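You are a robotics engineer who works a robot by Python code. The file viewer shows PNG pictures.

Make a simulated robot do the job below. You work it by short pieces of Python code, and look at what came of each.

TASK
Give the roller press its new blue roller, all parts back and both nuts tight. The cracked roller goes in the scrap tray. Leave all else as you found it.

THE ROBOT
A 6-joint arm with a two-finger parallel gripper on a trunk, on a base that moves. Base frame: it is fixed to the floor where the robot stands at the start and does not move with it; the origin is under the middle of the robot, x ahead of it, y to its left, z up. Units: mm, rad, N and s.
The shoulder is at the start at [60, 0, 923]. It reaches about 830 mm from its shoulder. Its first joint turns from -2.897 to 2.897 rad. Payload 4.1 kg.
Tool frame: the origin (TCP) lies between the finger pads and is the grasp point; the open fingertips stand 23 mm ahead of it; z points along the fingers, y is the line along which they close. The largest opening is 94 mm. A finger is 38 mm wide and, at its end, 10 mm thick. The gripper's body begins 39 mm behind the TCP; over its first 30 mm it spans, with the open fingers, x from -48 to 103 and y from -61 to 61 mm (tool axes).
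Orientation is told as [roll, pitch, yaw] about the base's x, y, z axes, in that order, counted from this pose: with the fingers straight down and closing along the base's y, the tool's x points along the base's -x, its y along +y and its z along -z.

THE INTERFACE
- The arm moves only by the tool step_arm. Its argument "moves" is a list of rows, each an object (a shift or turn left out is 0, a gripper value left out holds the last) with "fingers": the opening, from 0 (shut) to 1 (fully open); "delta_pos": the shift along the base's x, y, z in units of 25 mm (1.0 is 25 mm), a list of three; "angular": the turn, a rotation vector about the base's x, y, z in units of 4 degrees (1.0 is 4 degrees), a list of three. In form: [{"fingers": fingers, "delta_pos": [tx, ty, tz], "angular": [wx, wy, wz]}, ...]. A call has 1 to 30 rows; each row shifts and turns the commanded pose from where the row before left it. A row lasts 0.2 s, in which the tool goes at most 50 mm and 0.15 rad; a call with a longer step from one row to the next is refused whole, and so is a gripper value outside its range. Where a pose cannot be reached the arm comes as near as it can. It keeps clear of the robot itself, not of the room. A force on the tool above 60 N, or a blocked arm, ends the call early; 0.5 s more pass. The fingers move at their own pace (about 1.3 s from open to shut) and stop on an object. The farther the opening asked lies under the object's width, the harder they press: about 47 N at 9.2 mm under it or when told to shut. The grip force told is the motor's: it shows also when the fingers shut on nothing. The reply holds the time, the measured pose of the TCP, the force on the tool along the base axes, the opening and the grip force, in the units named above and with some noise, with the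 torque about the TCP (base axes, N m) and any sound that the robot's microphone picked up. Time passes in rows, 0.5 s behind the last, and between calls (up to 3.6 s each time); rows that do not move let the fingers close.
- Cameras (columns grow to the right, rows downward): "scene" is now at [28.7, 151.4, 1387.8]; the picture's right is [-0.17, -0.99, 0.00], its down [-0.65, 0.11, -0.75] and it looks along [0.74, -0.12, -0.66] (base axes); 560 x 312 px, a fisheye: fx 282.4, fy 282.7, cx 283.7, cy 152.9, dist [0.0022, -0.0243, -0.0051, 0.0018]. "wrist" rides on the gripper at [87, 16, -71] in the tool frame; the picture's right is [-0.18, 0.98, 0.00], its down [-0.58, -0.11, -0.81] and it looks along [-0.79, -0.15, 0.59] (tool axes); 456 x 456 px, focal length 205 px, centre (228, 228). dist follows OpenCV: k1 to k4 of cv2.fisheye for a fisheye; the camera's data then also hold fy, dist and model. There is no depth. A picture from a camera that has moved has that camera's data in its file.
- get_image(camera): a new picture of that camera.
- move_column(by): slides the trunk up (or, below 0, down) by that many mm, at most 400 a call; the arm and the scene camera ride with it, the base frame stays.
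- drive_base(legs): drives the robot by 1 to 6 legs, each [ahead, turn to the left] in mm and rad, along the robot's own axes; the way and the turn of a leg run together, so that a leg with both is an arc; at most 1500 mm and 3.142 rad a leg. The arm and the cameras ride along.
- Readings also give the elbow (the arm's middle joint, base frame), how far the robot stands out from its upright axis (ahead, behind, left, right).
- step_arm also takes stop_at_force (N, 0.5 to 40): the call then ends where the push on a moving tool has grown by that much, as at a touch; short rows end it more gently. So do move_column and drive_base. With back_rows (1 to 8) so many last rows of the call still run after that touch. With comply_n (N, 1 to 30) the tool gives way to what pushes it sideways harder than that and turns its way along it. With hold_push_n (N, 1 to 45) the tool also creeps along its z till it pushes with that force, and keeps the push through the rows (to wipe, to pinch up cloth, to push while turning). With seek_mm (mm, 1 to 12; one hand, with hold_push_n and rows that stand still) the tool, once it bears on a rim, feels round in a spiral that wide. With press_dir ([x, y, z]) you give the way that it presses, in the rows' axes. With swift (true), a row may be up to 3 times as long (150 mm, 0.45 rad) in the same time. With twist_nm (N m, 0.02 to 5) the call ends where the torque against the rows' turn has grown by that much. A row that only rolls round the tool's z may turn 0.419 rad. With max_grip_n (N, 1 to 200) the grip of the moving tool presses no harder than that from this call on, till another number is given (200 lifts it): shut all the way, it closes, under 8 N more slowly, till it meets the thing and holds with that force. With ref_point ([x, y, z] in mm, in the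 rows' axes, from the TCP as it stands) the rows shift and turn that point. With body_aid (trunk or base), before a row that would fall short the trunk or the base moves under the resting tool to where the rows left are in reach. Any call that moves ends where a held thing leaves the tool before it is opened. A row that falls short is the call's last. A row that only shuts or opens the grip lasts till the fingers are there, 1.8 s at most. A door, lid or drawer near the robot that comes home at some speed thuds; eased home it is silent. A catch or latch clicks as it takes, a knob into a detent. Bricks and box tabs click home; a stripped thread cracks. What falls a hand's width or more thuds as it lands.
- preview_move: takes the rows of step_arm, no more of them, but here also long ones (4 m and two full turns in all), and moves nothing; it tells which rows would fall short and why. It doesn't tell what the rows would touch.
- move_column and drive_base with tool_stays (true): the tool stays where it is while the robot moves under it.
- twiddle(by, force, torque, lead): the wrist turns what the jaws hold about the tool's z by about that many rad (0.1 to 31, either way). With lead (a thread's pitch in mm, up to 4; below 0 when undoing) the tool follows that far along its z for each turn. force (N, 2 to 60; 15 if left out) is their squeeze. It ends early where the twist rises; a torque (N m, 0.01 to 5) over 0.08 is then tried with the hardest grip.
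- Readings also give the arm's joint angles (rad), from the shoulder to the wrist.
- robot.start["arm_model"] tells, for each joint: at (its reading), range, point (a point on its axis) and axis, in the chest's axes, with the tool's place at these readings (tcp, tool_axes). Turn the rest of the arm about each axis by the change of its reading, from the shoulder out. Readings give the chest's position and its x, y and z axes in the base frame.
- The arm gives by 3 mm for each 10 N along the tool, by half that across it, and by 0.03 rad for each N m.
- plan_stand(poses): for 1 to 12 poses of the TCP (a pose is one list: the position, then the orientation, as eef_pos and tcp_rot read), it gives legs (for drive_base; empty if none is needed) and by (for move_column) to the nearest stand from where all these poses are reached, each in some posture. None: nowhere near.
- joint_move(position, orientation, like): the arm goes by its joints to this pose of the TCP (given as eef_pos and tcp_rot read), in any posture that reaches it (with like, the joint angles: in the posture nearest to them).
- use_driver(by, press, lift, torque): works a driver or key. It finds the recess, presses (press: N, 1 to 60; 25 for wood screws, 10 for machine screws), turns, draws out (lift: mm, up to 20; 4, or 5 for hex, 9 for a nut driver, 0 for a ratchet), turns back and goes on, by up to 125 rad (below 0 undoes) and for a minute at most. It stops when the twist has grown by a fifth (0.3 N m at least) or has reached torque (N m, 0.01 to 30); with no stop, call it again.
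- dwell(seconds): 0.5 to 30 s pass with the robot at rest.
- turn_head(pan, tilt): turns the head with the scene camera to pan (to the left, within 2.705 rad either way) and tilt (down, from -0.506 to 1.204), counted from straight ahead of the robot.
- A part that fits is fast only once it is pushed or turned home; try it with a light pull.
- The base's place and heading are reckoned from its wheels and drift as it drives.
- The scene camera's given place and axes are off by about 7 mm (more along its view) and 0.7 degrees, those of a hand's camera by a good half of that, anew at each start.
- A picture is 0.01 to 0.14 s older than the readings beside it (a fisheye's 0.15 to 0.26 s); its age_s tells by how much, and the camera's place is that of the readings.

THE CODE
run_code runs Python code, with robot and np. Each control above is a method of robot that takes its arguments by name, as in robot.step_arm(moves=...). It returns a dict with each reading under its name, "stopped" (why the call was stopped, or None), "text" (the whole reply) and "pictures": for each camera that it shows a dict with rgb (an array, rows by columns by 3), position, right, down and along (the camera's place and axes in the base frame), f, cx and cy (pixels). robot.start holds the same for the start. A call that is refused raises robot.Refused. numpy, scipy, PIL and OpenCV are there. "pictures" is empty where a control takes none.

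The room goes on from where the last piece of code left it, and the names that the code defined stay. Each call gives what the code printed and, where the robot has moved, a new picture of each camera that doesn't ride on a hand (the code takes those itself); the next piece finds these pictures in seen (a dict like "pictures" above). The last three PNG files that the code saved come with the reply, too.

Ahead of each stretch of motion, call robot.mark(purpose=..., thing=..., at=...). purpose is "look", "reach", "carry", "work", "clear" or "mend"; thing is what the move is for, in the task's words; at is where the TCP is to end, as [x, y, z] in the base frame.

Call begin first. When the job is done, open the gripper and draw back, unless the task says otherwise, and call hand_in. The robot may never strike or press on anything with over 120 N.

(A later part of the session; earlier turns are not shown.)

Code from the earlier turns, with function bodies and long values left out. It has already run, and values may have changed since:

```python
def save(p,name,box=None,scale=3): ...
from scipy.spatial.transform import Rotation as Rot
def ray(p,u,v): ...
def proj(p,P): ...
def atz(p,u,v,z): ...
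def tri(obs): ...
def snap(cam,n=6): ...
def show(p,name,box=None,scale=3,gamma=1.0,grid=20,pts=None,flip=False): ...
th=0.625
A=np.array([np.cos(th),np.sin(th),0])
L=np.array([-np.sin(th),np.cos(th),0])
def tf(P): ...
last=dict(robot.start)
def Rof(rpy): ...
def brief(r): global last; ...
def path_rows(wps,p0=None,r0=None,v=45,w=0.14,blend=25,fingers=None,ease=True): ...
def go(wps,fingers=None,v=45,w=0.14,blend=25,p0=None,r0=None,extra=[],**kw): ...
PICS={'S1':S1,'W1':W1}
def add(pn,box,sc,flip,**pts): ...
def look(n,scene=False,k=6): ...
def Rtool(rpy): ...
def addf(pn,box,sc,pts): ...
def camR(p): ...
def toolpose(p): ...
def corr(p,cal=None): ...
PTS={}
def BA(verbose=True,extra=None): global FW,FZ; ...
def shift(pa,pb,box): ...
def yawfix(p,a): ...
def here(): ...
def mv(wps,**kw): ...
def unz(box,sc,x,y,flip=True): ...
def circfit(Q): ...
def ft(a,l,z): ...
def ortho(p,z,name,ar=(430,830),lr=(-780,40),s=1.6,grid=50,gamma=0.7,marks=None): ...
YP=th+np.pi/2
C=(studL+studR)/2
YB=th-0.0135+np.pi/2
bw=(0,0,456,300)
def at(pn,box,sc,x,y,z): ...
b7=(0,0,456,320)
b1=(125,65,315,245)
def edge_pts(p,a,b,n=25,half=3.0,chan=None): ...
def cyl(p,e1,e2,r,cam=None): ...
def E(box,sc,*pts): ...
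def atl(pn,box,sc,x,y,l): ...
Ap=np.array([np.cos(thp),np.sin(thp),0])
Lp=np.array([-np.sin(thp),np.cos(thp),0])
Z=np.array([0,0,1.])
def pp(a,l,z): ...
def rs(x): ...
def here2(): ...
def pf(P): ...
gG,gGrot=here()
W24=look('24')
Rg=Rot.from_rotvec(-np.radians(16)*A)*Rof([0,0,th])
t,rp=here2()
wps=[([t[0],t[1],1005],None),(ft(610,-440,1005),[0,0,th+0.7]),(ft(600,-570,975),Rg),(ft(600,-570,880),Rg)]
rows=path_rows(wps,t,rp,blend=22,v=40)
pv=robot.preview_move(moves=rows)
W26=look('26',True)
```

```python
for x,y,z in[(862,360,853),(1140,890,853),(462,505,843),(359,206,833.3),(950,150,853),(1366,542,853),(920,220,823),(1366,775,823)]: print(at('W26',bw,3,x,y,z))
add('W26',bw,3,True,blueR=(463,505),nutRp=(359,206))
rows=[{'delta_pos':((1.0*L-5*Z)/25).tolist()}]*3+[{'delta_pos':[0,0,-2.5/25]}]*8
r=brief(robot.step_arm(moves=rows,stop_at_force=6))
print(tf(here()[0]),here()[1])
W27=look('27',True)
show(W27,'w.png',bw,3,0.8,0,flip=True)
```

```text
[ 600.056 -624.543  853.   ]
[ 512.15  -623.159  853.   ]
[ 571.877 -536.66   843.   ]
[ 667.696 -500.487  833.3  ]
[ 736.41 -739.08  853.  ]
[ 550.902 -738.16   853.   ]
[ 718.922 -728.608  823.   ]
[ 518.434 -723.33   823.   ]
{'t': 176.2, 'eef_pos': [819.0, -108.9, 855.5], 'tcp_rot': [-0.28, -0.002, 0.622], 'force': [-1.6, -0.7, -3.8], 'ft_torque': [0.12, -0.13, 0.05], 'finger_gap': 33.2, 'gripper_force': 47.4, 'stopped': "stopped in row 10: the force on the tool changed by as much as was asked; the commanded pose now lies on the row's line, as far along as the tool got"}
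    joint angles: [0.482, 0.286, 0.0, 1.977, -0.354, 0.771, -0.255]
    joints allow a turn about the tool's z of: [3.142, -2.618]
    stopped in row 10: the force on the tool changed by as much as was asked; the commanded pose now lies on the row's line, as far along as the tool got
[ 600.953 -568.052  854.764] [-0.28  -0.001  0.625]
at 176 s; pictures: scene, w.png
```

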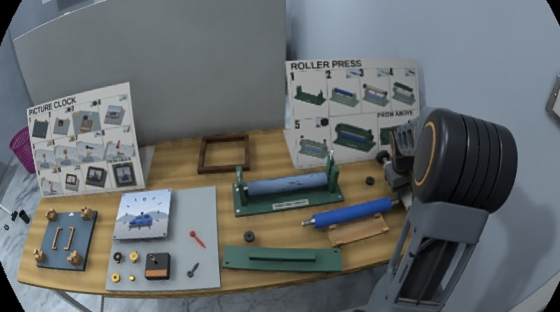

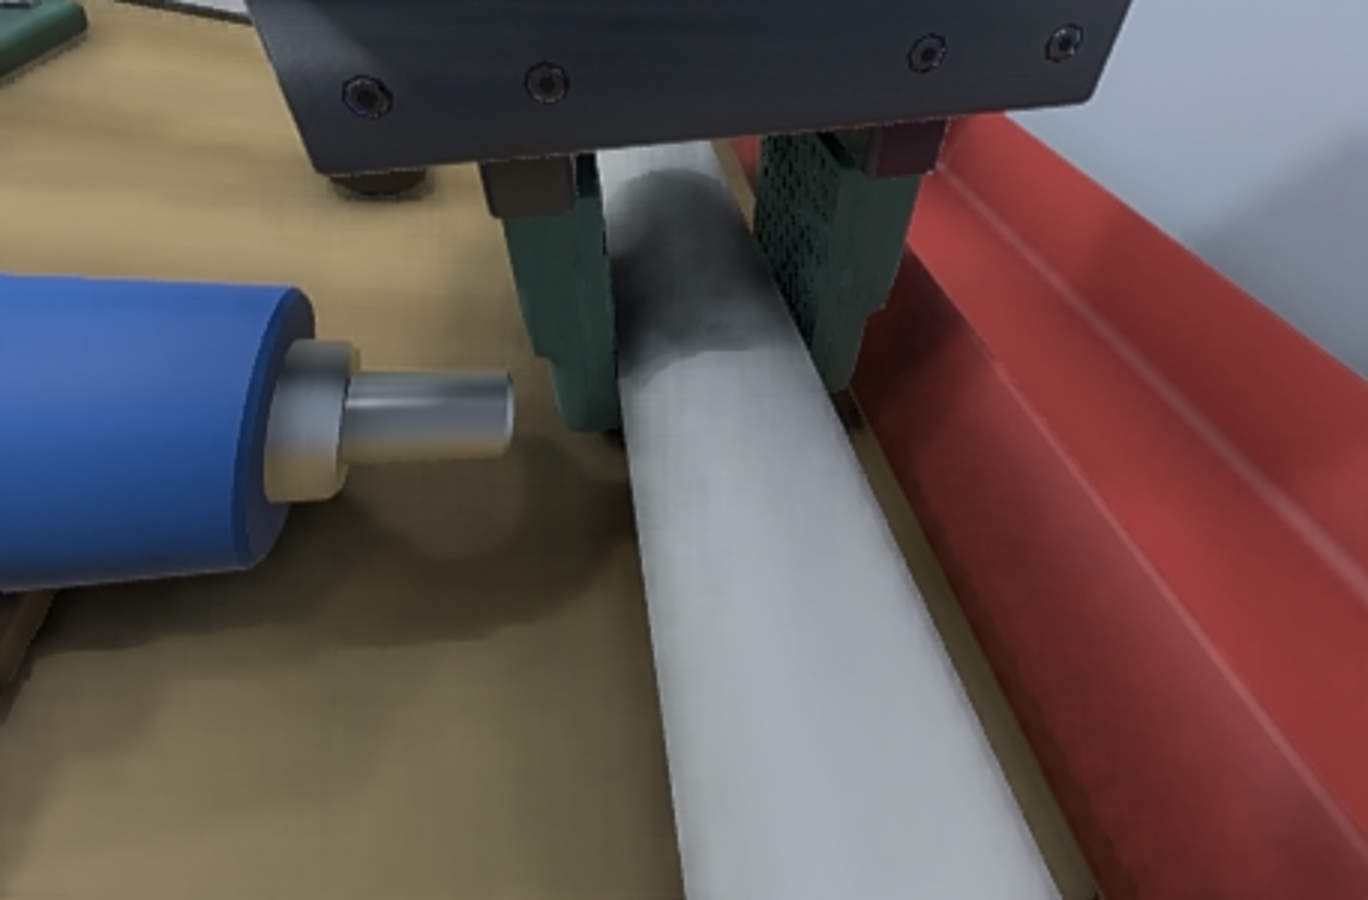

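```python
r=brief(robot.step_arm(moves=[{'delta_pos':[0,0,-1.2/25]},{},{}]))
gP,gProt=here2();print(tf(gP),gProt)
robot.mark(purpose='clear',thing='grey roller',at=ft(600,-555,910).tolist())
r=brief(robot.step_arm(moves=[{'fingers':0.48},{},{}]))
W28=look('28',True)
show(W28,'w.png',bw,3,0.8,0,flip=True)
print(tf(here()[0]),here()[1])
```

```text
{'t': 176.8, 'eef_pos': [818.9, -108.9, 855.5], 'tcp_rot': [-0.284, -0.003, 0.623], 'force': [3.2, 1.6, -0.7], 'ft_torque': [0.07, -0.18, 0.02], 'finger_gap': 33.2, 'gripper_force': 47.4, 'stopped': None}
    mean force: [2.04, 1.19, -0.54]
    joint angles: [0.482, 0.284, 0.0, 1.979, -0.358, 0.771, -0.251]
    joints allow a turn about the tool's z of: [3.142, -2.618]
[ 600.689 -567.708  855.125] [-0.283 -0.002  0.624]
{'t': 178.8, 'eef_pos': [818.9, -108.9, 855.4], 'tcp_rot': [-0.283, -0.003, 0.623], 'force': [0.1, 0.8, -0.1], 'ft_torque': [0.0, 0.01, 0.03], 'finger_gap': 45.3, 'gripper_force': 0.1, 'stopped': None}
    mean force: [-0.12, 0.31, -0.36]
    joint angles: [0.482, 0.286, 0.0, 1.977, -0.356, 0.771, -0.251]
    joints allow a turn about the tool's z of: [3.142, -2.618]
[ 600.942 -568.004  854.731] [-0.281 -0.001  0.625]
at 179 s; pictures: scene, w.png
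```

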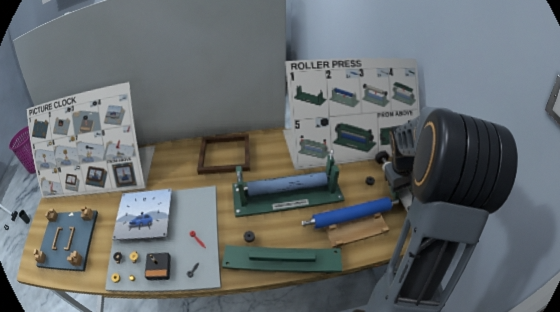

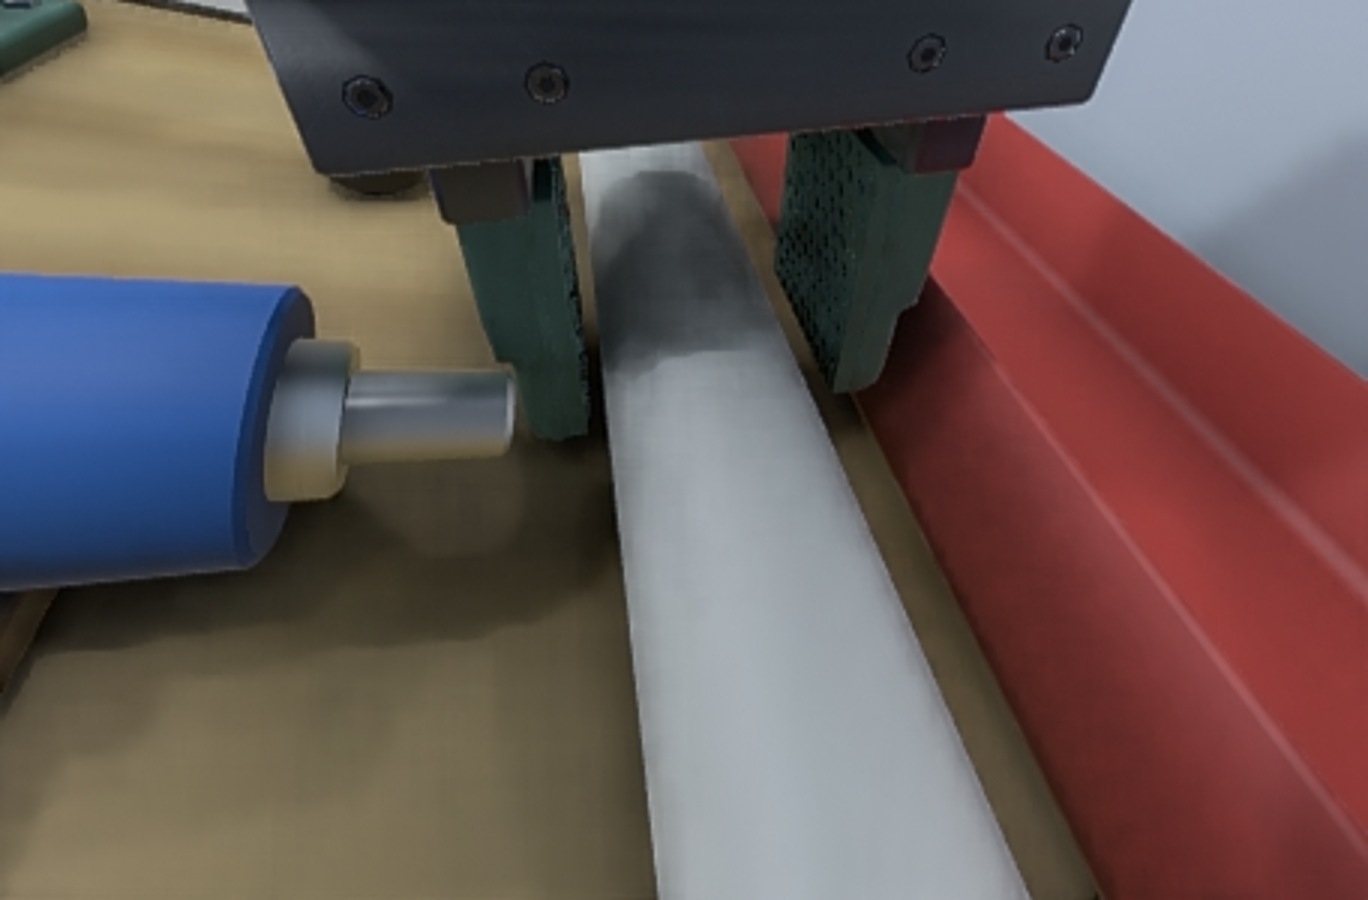

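```python
t,rp=here2();up=Rg.apply([0,0,1])
rows=path_rows([(t+up*50+2*L,None),(ft(612,-505,995),[0,0,th+0.4]),(pp(0,0,995),[0,0,YB]),(pp(0,0,925),None)],t,rp,blend=28,fingers=0.48)
for rw in rows[3:]: rw['fingers']=0.54
robot.mark(purpose='reach',thing='cracked roller',at=pp(0,0,874).tolist())
r=brief(robot.step_arm(moves=rows+[{},{}]))
print(pf(here()[0]),pf(last['eef_pos']),here()[1])
W29=look('29',True)
show(W29,'w.png',bw,3,0.7,0,flip=True)
show(W29,'a.png',(205,190,285,260),14,0.45,0,flip=True)
```

```text
{'t': 182.5, 'eef_pos': [704.1, 176.3, 921.8], 'tcp_rot': [0.004, 0.004, 2.18], 'force': [-0.3, -0.4, -0.2], 'ft_torque': [-0.01, 0.02, 0.02], 'finger_gap': 50.4, 'gripper_force': 0.1, 'stopped': None}
    mean force: [-0.07, 0.53, 0.19]
    joint angles: [-0.148, 0.265, 0.0, 1.759, -0.003, 1.122, -1.421]
    joints allow a turn about the tool's z of: [4.363, -1.571]
[ -1.168   2.791 922.241] [ -1.267  -0.676 921.8  ] [0.004 0.004 2.182]
at 183 s; pictures: scene, w.png, a.png
```

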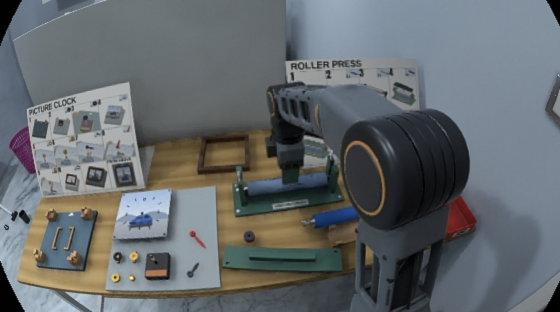

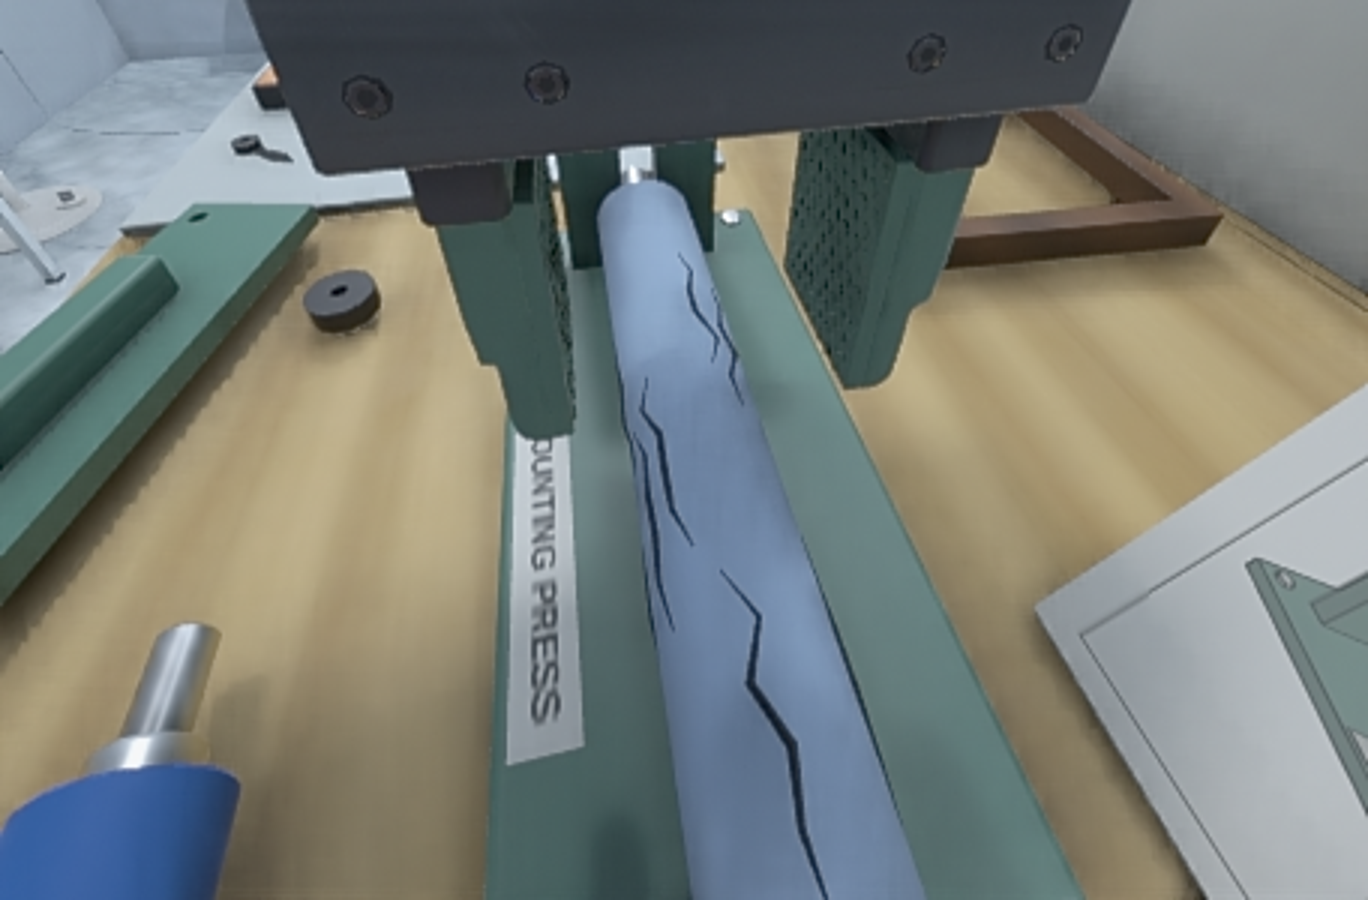

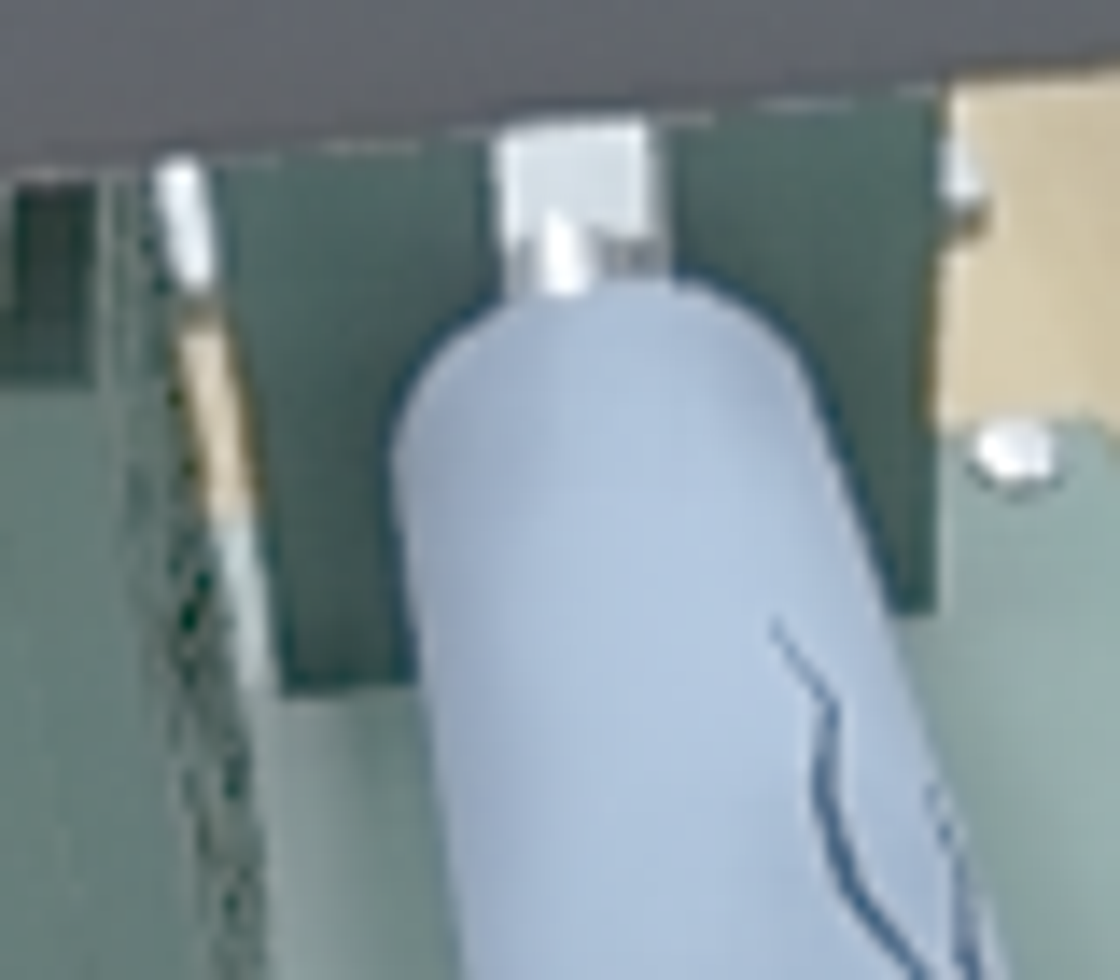

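```python
X,ax=cyl(W29,E(bw,3,(601,235),(690,890)),E(bw,3,(697,235),(921,890)),17)
X=X+ax*((C-X)@L)/(ax@L);print('cracked',pf(X),ax@Ap,ax[2])
t,rp=here2()
r=go([(pp(0.2,0.5,874),[0,0,YB])],p0=t,r0=rp,v=18,extra=[{'fingers':0.0},{},{},{}])
print(pf(here()[0]),pf(last['eef_pos']),here()[1])
W30=look('30')
show(W30,'w.png',bw,3,0.8,0,flip=True)
if 30<last['finger_gap']<36 and not r['stopped']:
    robot.mark(purpose='carry',thing='cracked roller',at=ft(585,-670,855).tolist())
    r=brief(robot.step_arm(moves=[{'delta_pos':[0,0,5/25]}]*13+[{},{}],stop_at_force=20))
    print(pf(here()[0]),pf(last['eef_pos']),here()[1])
    W31=look('31',True)
    show(PICS['S31'],'a.png',(215,125,365,225),9,0.65,0)
ortho(PICS['S10'],853,'b.png',ar=(400,790),lr=(-820,-500),s=2.5)
```

```text
cracked [  0.485   0.007 853.506] -0.0016013951039476316 -0.07345738785521116
{'t': 185.3, 'eef_pos': [705.6, 176.2, 874.6], 'tcp_rot': [-0.003, -0.001, 2.181], 'force': [1.8, 0.9, -0.3], 'ft_torque': [0.03, -0.05, 0.03], 'finger_gap': 33.3, 'gripper_force': 46.9, 'stopped': None}
    mean force: [1.43, 0.62, 0.26]
    joint angles: [-0.145, 0.323, 0.0, 1.829, 0.002, 0.986, -1.429]
    joints allow a turn about the tool's z of: [4.363, -1.571]
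[ -0.226  -0.413 875.445] [ -0.097  -1.619 874.6  ] [-0.005 -0.003  2.183]
{'t': 188.5, 'eef_pos': [704.7, 176.6, 940.1], 'tcp_rot': [-0.001, -0.001, 2.179], 'force': [0.4, 0.5, -4.5], 'ft_torque': [0.0, -0.01, -0.01], 'finger_gap': 33.2, 'gripper_force': 46.7, 'stopped': None}
    mean force: [-0.17, 0.12, -3.91]
    joint angles: [-0.145, 0.244, 0.0, 1.733, 0.002, 1.162, -1.428]
    joints allow a turn about the tool's z of: [4.363, -1.571]
[  0.058  -0.403 940.087] [ -0.604  -0.775 940.1  ] [-0.002 -0.002  2.181]
at 189 s; pictures: scene, w.png, a.png, b.png
```

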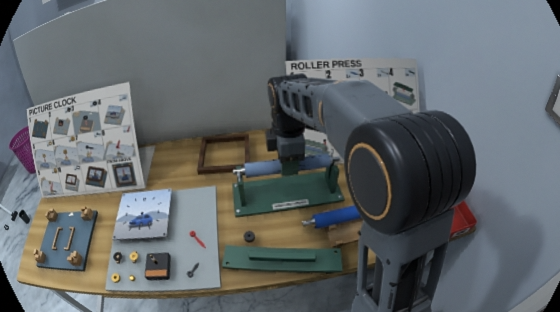

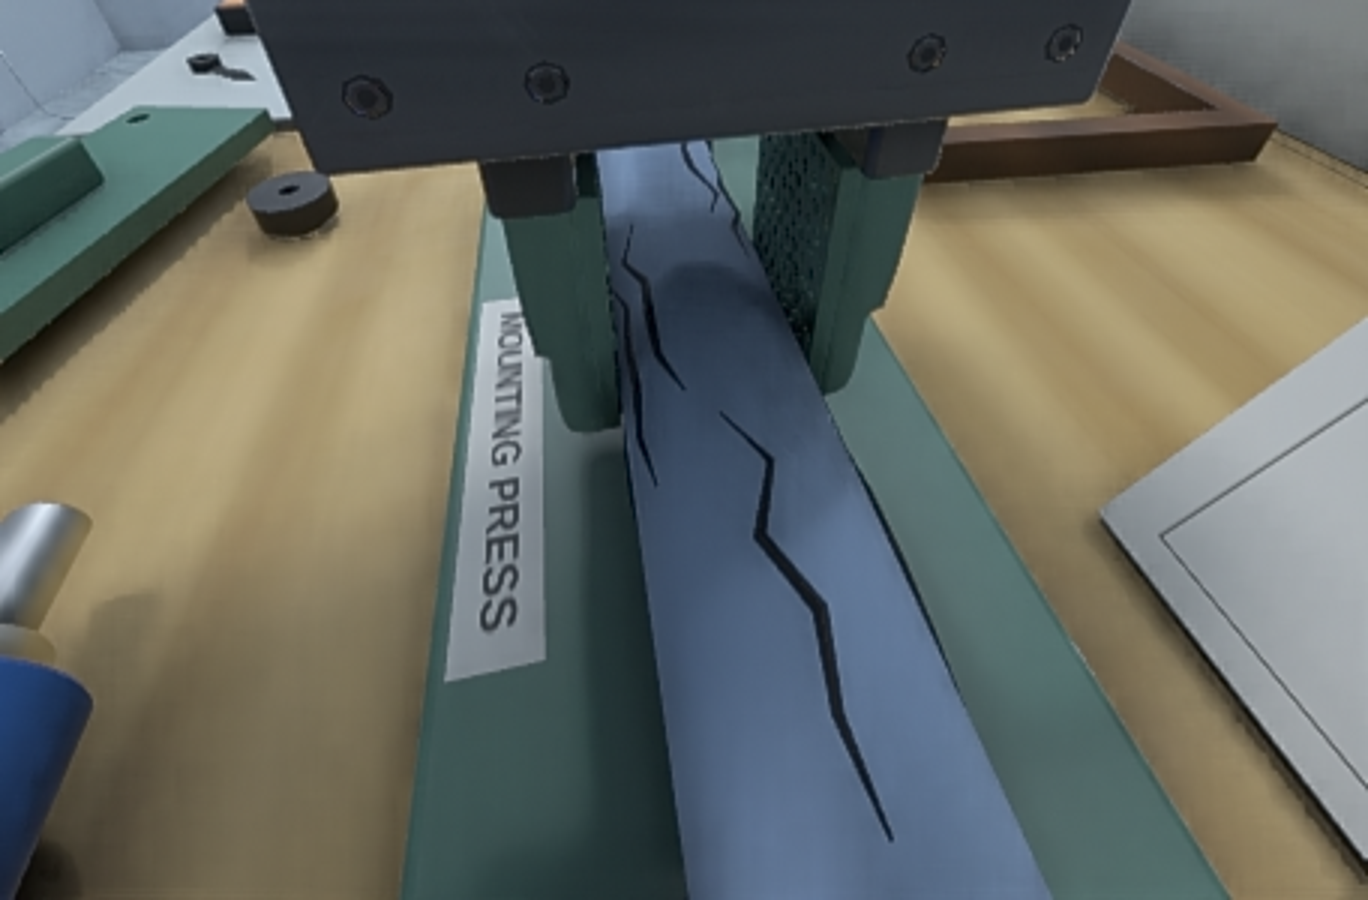

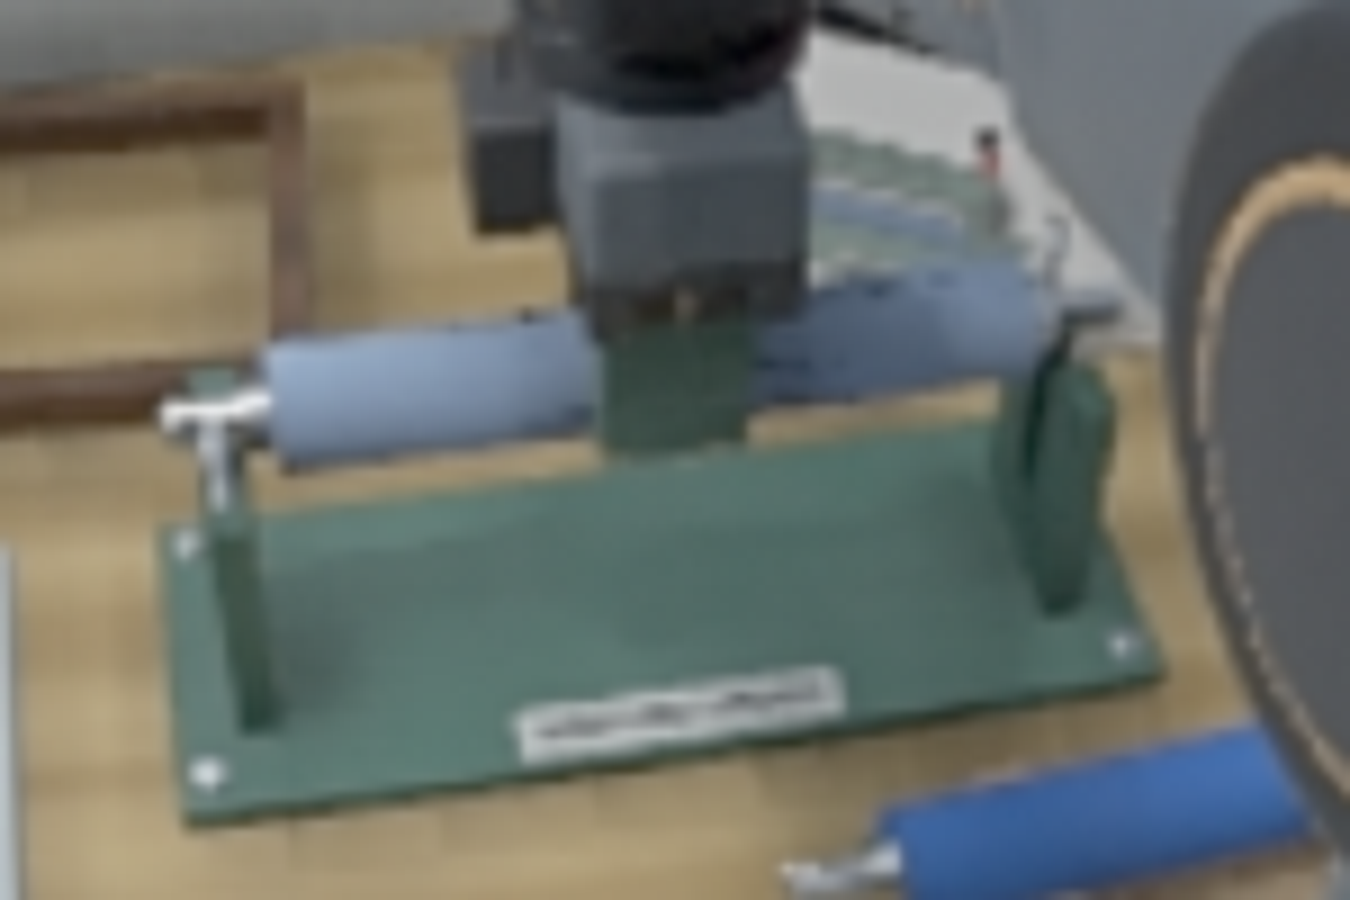

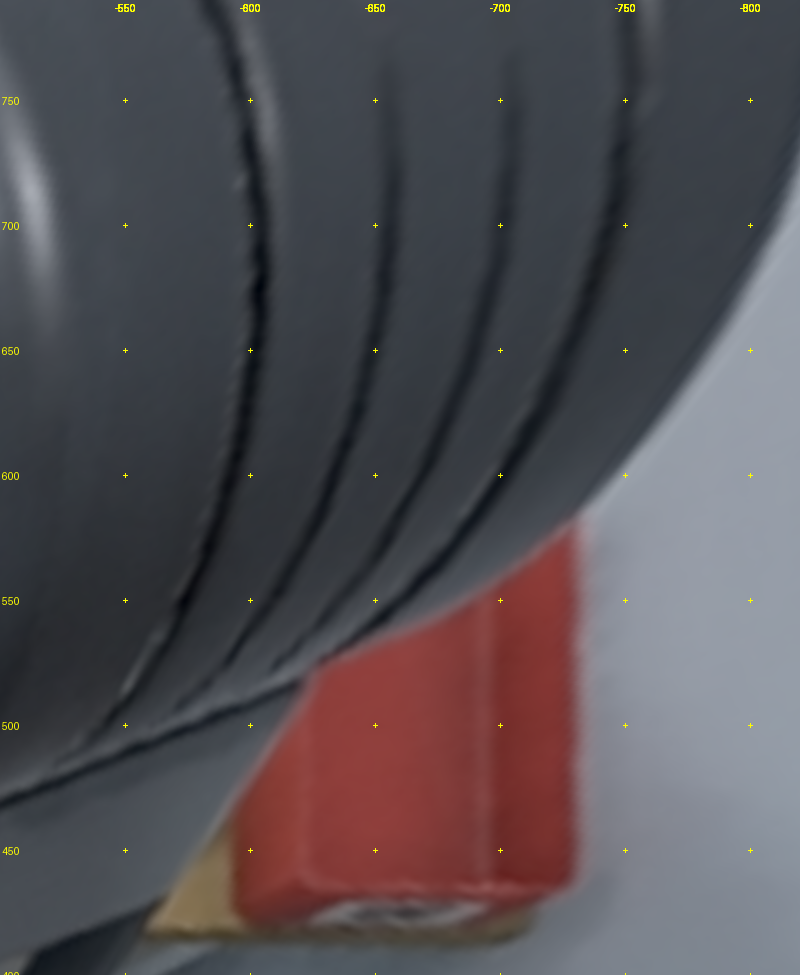

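```python
Rt=Rot.from_rotvec(-np.radians(6)*A)*Rof([0,0,th-0.01])
t,rp=here2()
wps=[([t[0],t[1],1000],None),(ft(605,-470,1000),[0,0,th+0.65]),(ft(587,-667,975),Rt),(ft(587,-667,895),Rt)]
rows=path_rows(wps,t,rp,blend=22,v=42)
pv=robot.preview_move(moves=rows);print(len(rows),pv['text'])
if 'every row' in pv['text']:
    r=brief(robot.step_arm(moves=rows+[{}]))
    print(tf(here()[0]),here()[1])
    W32=look('32',True)
    show(W32,'w.png',bw,3,0.8,0,flip=True)
    ortho(PICS['W1'],856,'b.png',ar=(400,790),lr=(-820,-500),s=2.5)
```

```text
17 every row is in reach
{'t': 192.4, 'eef_pos': [865.3, -199.5, 893.2], 'tcp_rot': [-0.101, 0.001, 0.614], 'force': [0.3, -0.1, -4.2], 'ft_torque': [0.02, 0.0, 0.02], 'finger_gap': 33.2, 'gripper_force': 46.9, 'stopped': None}
    joint angles: [0.745, 0.407, 0.0, 1.651, -0.087, 1.018, -0.707]
    joints allow a turn about the tool's z of: [3.665, -2.269]
[ 584.835 -667.987  893.144] [-0.102  0.001  0.615]
at 192 s; pictures: scene, w.png, b.png
```

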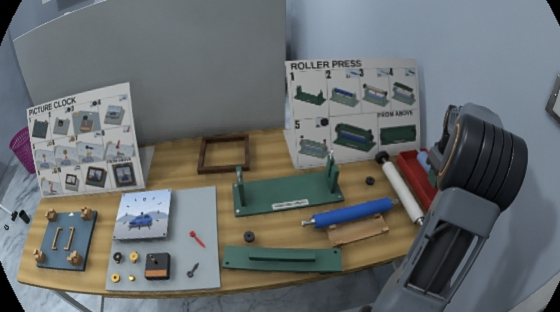

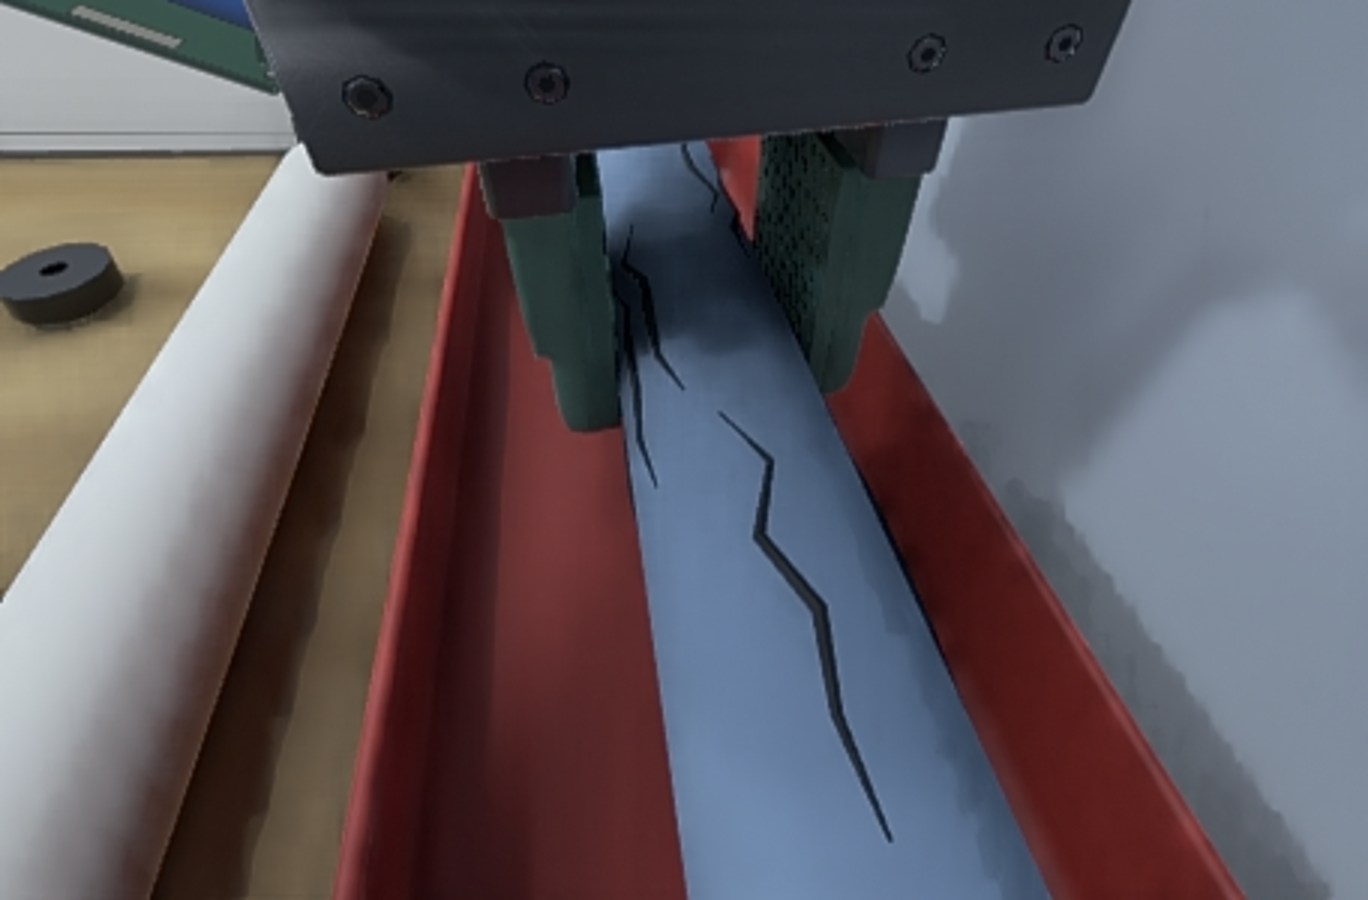

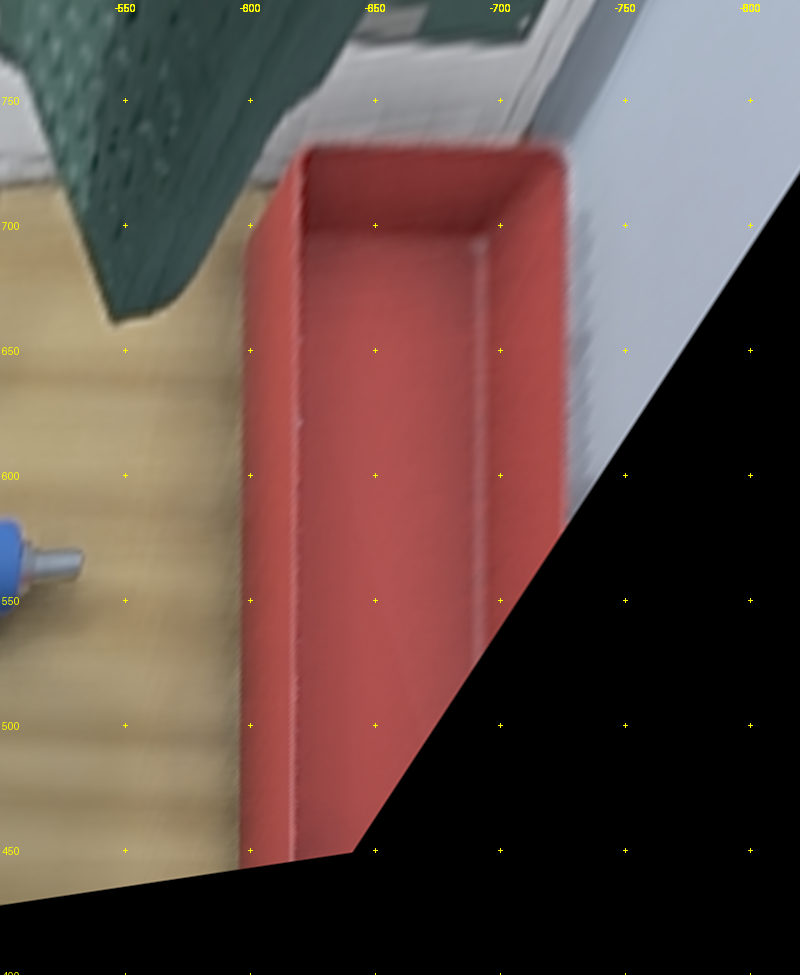

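```python
rows=[{'delta_pos':[0,0,-5/25]}]*6+[{'delta_pos':[0,0,-2.5/25]}]*8
r=brief(robot.step_arm(moves=rows,stop_at_force=6))
print(tf(here()[0]),here()[1])
# blue roller's ends from all close views, at its known axis height
for pn,box,x,y in[('W7',b7,50,650),('W26',bw,463,505),('W27',bw,513,412),('W28',bw,513,412)]: print(pn,at(pn,box,3,x,y,843))
for pn,x,y in[('W16',246,709),('W17',226,664),('W18',296,722),('W23',217,669),('W24',143,596),('W29',190,635),('W30',52,518),('W22',1233,440)]: print(pn,at(pn,bw,3,x,y,843))
print('W1',at('W1',b1,7,139,722,843),at('W1',b1,7,1249,818,843))
```

```text
{'t': 195.3, 'eef_pos': [866.1, -199.1, 856.6], 'tcp_rot': [-0.101, 0.0, 0.614], 'force': [-0.6, -0.7, -1.9], 'ft_torque': [0.08, -0.13, -0.02], 'finger_gap': 33.2, 'gripper_force': 47.3, 'stopped': "stopped in row 12: the force on the tool changed by as much as was asked; the commanded pose now lies on the row's line, as far along as the tool got"}
    joint angles: [0.742, 0.457, 0.0, 1.691, -0.091, 0.923, -0.695]
    joints allow a turn about the tool's z of: [3.665, -2.269]
    stopped in row 12: the force on the tool changed by as much as was asked; the commanded pose now lies on the row's line, as far along as the tool got
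[ 586.735 -668.559  856.399] [-0.102 -0.     0.616]
W7 [ 570.227 -534.384  843.   ]
W26 [ 571.872 -536.821  843.   ]
W27 [ 573.471 -536.833  843.   ]
W28 [ 573.399 -536.795  843.   ]
W16 [ 556.489 -279.136  843.   ]
W17 [ 557.291 -278.557  843.   ]
W18 [ 556.681 -279.196  843.   ]
W23 [ 557.42  -278.597  843.   ]
W24 [ 555.745 -278.559  843.   ]
W29 [ 557.312 -277.409  843.   ]
W30 [ 556.892 -278.938  843.   ]
W22 [ 560.24  -280.607  843.   ]
W1 [ 559.237 -277.829  843.   ] [ 573.568 -537.419  843.   ]
at 195 s; pictures: scene
```

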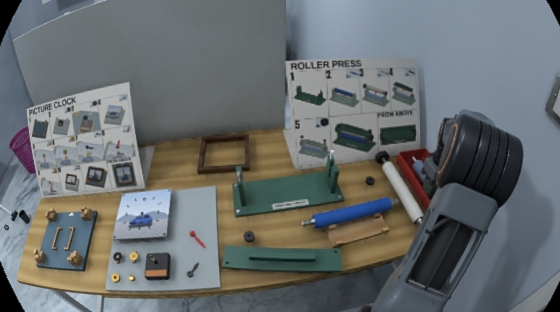

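```python
robot.mark(purpose='clear',thing='cracked roller',at=ft(587,-660,930).tolist())
r=brief(robot.step_arm(moves=[{'delta_pos':[0,0,-0.6/25]},{'fingers':0.54}]))
t,rp=here2();up=Rt.apply([0,0,1])
YN=YP+0.057;Bc=ft(564.8,-407.5,843)
rows=path_rows([(t+up*75,None),(ft(570,-500,945),[0,0,YN-0.45]),([Bc[0],Bc[1],935],[0,0,YN]),([Bc[0],Bc[1],905],None)],t,rp,blend=25)
robot.mark(purpose='reach',thing='new blue roller',at=[float(Bc[0]),float(Bc[1]),858])
r=brief(robot.step_arm(moves=rows+[{},{}]))
print(tf(here()[0]),tf(last['eef_pos']),here()[1])
W33=look('33',True)
show(W33,'w.png',bw,3,0.7,0,flip=True)
```

```text
{'t': 196.2, 'eef_pos': [866.7, -196.7, 855.4], 'tcp_rot': [-0.101, 0.0, 0.616], 'force': [-0.1, 0.0, 0.5], 'ft_torque': [0.0, -0.02, 0.03], 'finger_gap': 51.2, 'gripper_force': 0.0, 'stopped': None}
    joint angles: [0.74, 0.459, 0.0, 1.695, -0.091, 0.92, -0.693]
    joints allow a turn about the tool's z of: [3.665, -2.269]
{'t': 199.9, 'eef_pos': [695.4, 0.0, 904.1], 'tcp_rot': [0.002, -0.003, 2.255], 'force': [-0.2, 0.6, -0.1], 'ft_torque': [0.02, -0.06, -0.01], 'finger_gap': 51.2, 'gripper_force': 0.0, 'stopped': None}
    mean force: [0.28, -0.06, -0.1]
    joint angles: [0.234, -0.023, 0.0, 2.173, 0.003, 0.993, -1.881]
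    joints allow a turn about the tool's z of: [4.887, -1.047]
[ 563.837 -405.641  904.929] [ 563.944 -406.877  904.1  ] [ 0.    -0.004  2.253]
at 200 s; pictures: scene, w.png
```

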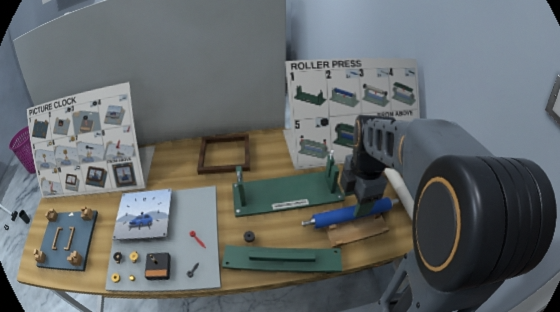

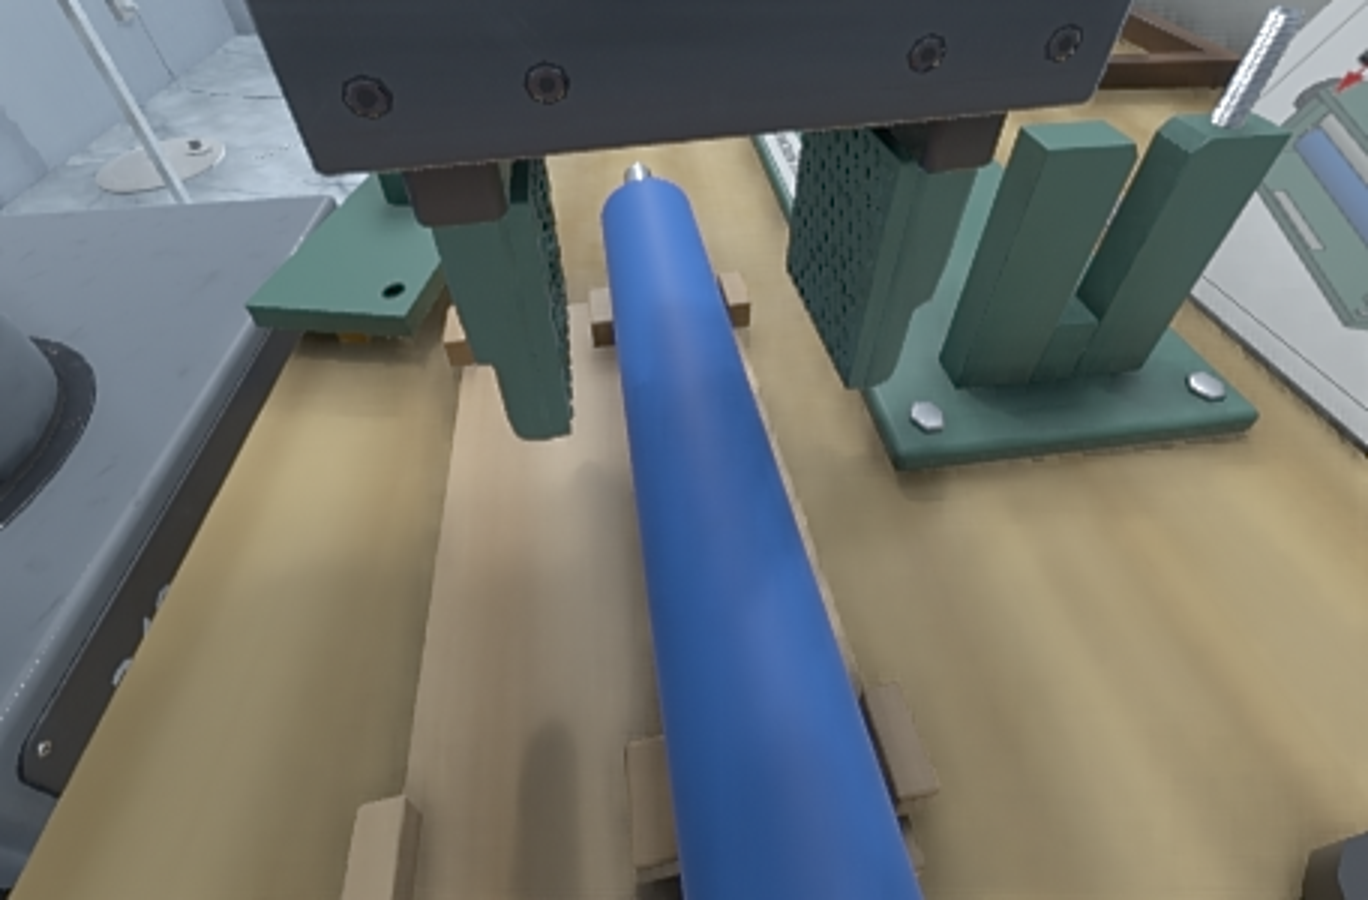

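```python
X,ax=cyl(W33,E(bw,3,(604,235),(661,720)),E(bw,3,(698,230),(853,680)),17)
X=X+ax*((Bc-X)@L)/(ax@L);print('blue',tf(X),tf(ax))
print('scrR',at('W33',bw,3,927,414,831.5),tf(PTS['scrR']))
t,rp=here2()
r=go([([Bc[0],Bc[1],858],[0,0,YN])],p0=t,r0=rp,v=18,extra=[{'fingers':0.0},{},{},{}])
print(tf(here()[0]),tf(last['eef_pos']),here()[1])
W34=look('34',True)
show(W34,'w.png',bw,3,0.8,0,flip=True)
show(W33,'a.png',(295,170,385,245),12,0.6,0,flip=True)
```

```text
blue [ 565.078 -407.5    843.427] [-0.052  0.999 -0.002]
scrR [ 631.805 -396.197  831.5  ] [ 631.321 -398.19   831.91 ]
{'t': 202.7, 'eef_pos': [696.6, -1.3, 858.5], 'tcp_rot': [-0.003, 0.006, 2.253], 'force': [0.5, -0.9, 0.7], 'ft_torque': [0.01, 0.0, -0.04], 'finger_gap': 33.2, 'gripper_force': 46.6, 'stopped': None}
    mean force: [-0.51, 0.04, 0.35]
    joint angles: [0.236, 0.063, 0.0, 2.234, -0.005, 0.838, -1.874]
    joints allow a turn about the tool's z of: [4.887, -1.047]
[ 565.543 -409.778  858.382] [ 564.156 -408.633  858.5  ] [-0.005  0.007  2.253]
at 203 s; pictures: scene, w.png, a.png
```

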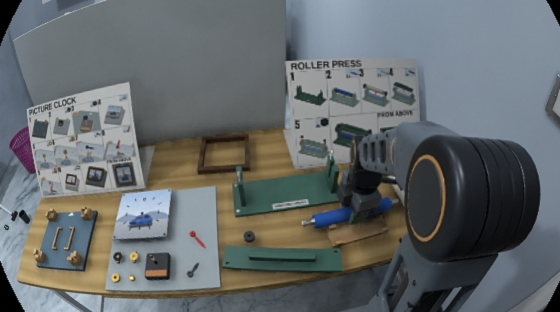

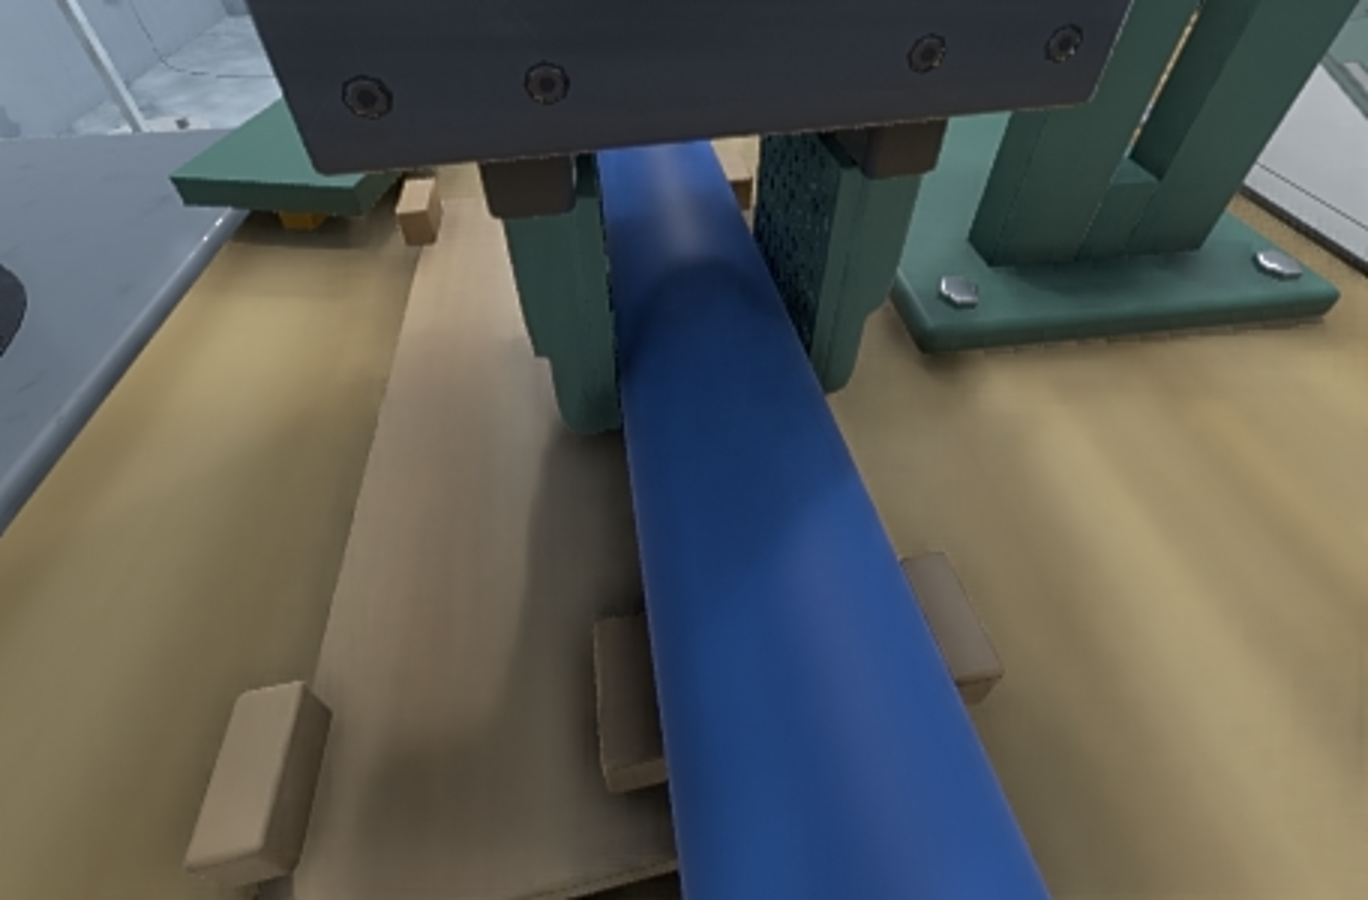

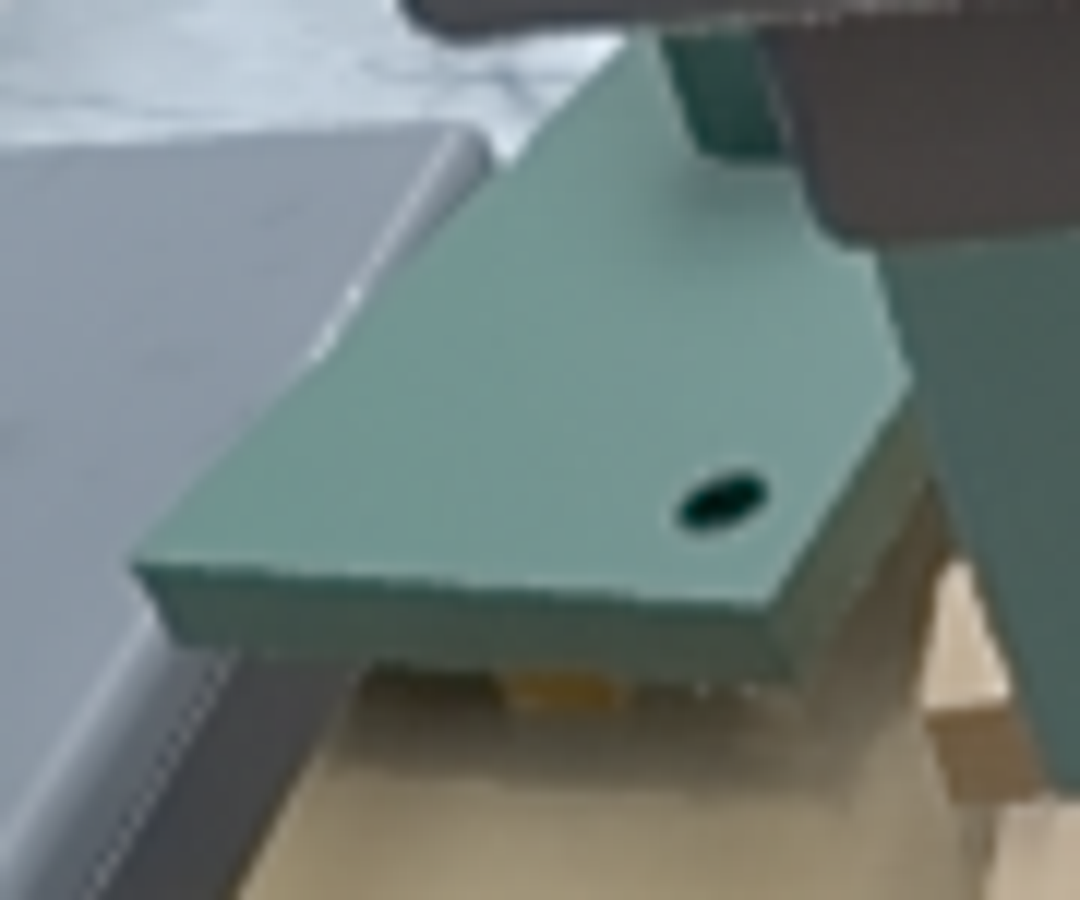

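```python
t,rp=here2()
robot.mark(purpose='carry',thing='new blue roller',at=pp(0,-2.3,875).tolist())
ro=[rp[0],rp[1],YB]
rows=path_rows([([t[0],t[1],885],None),(t+[0,0,130]+25*L,None),(pp(0,-2.3,992),ro),(pp(0,-2.3,955),ro)],t,rp,blend=22,v=38)
rows+=[{'delta_pos':[0,0,-7/25]}]*2
r=brief(robot.step_arm(moves=rows+[{},{}]))
print(pf(here()[0]),pf(last['eef_pos']),here()[1])
W35=look('35',True,10)
show(PICS['S35'],'a.png',(215,125,365,225),9,0.65,0)
show(W35,'w.png',bw,3,0.8,0,flip=True)
show(W31,'b.png',bw,3,0.8,0,flip=True)
```

```text
{'t': 205.6, 'eef_pos': [706.4, 175.7, 941.5], 'tcp_rot': [0.001, 0.002, 2.181], 'force': [0.0, 0.4, -3.9], 'ft_torque': [-0.03, -0.01, 0.02], 'finger_gap': 33.2, 'gripper_force': 47.8, 'stopped': None}
    mean force: [0.06, 0.04, -3.86]
    joint angles: [-0.143, 0.246, 0.0, 1.724, 0.0, 1.169, -1.429]
    joints allow a turn about the tool's z of: [4.363, -1.571]
[ -0.039  -1.343 940.755] [  0.271  -2.488 941.5  ] [-0.001  0.001  2.182]
at 206 s; pictures: scene, a.png, w.png, b.png
```

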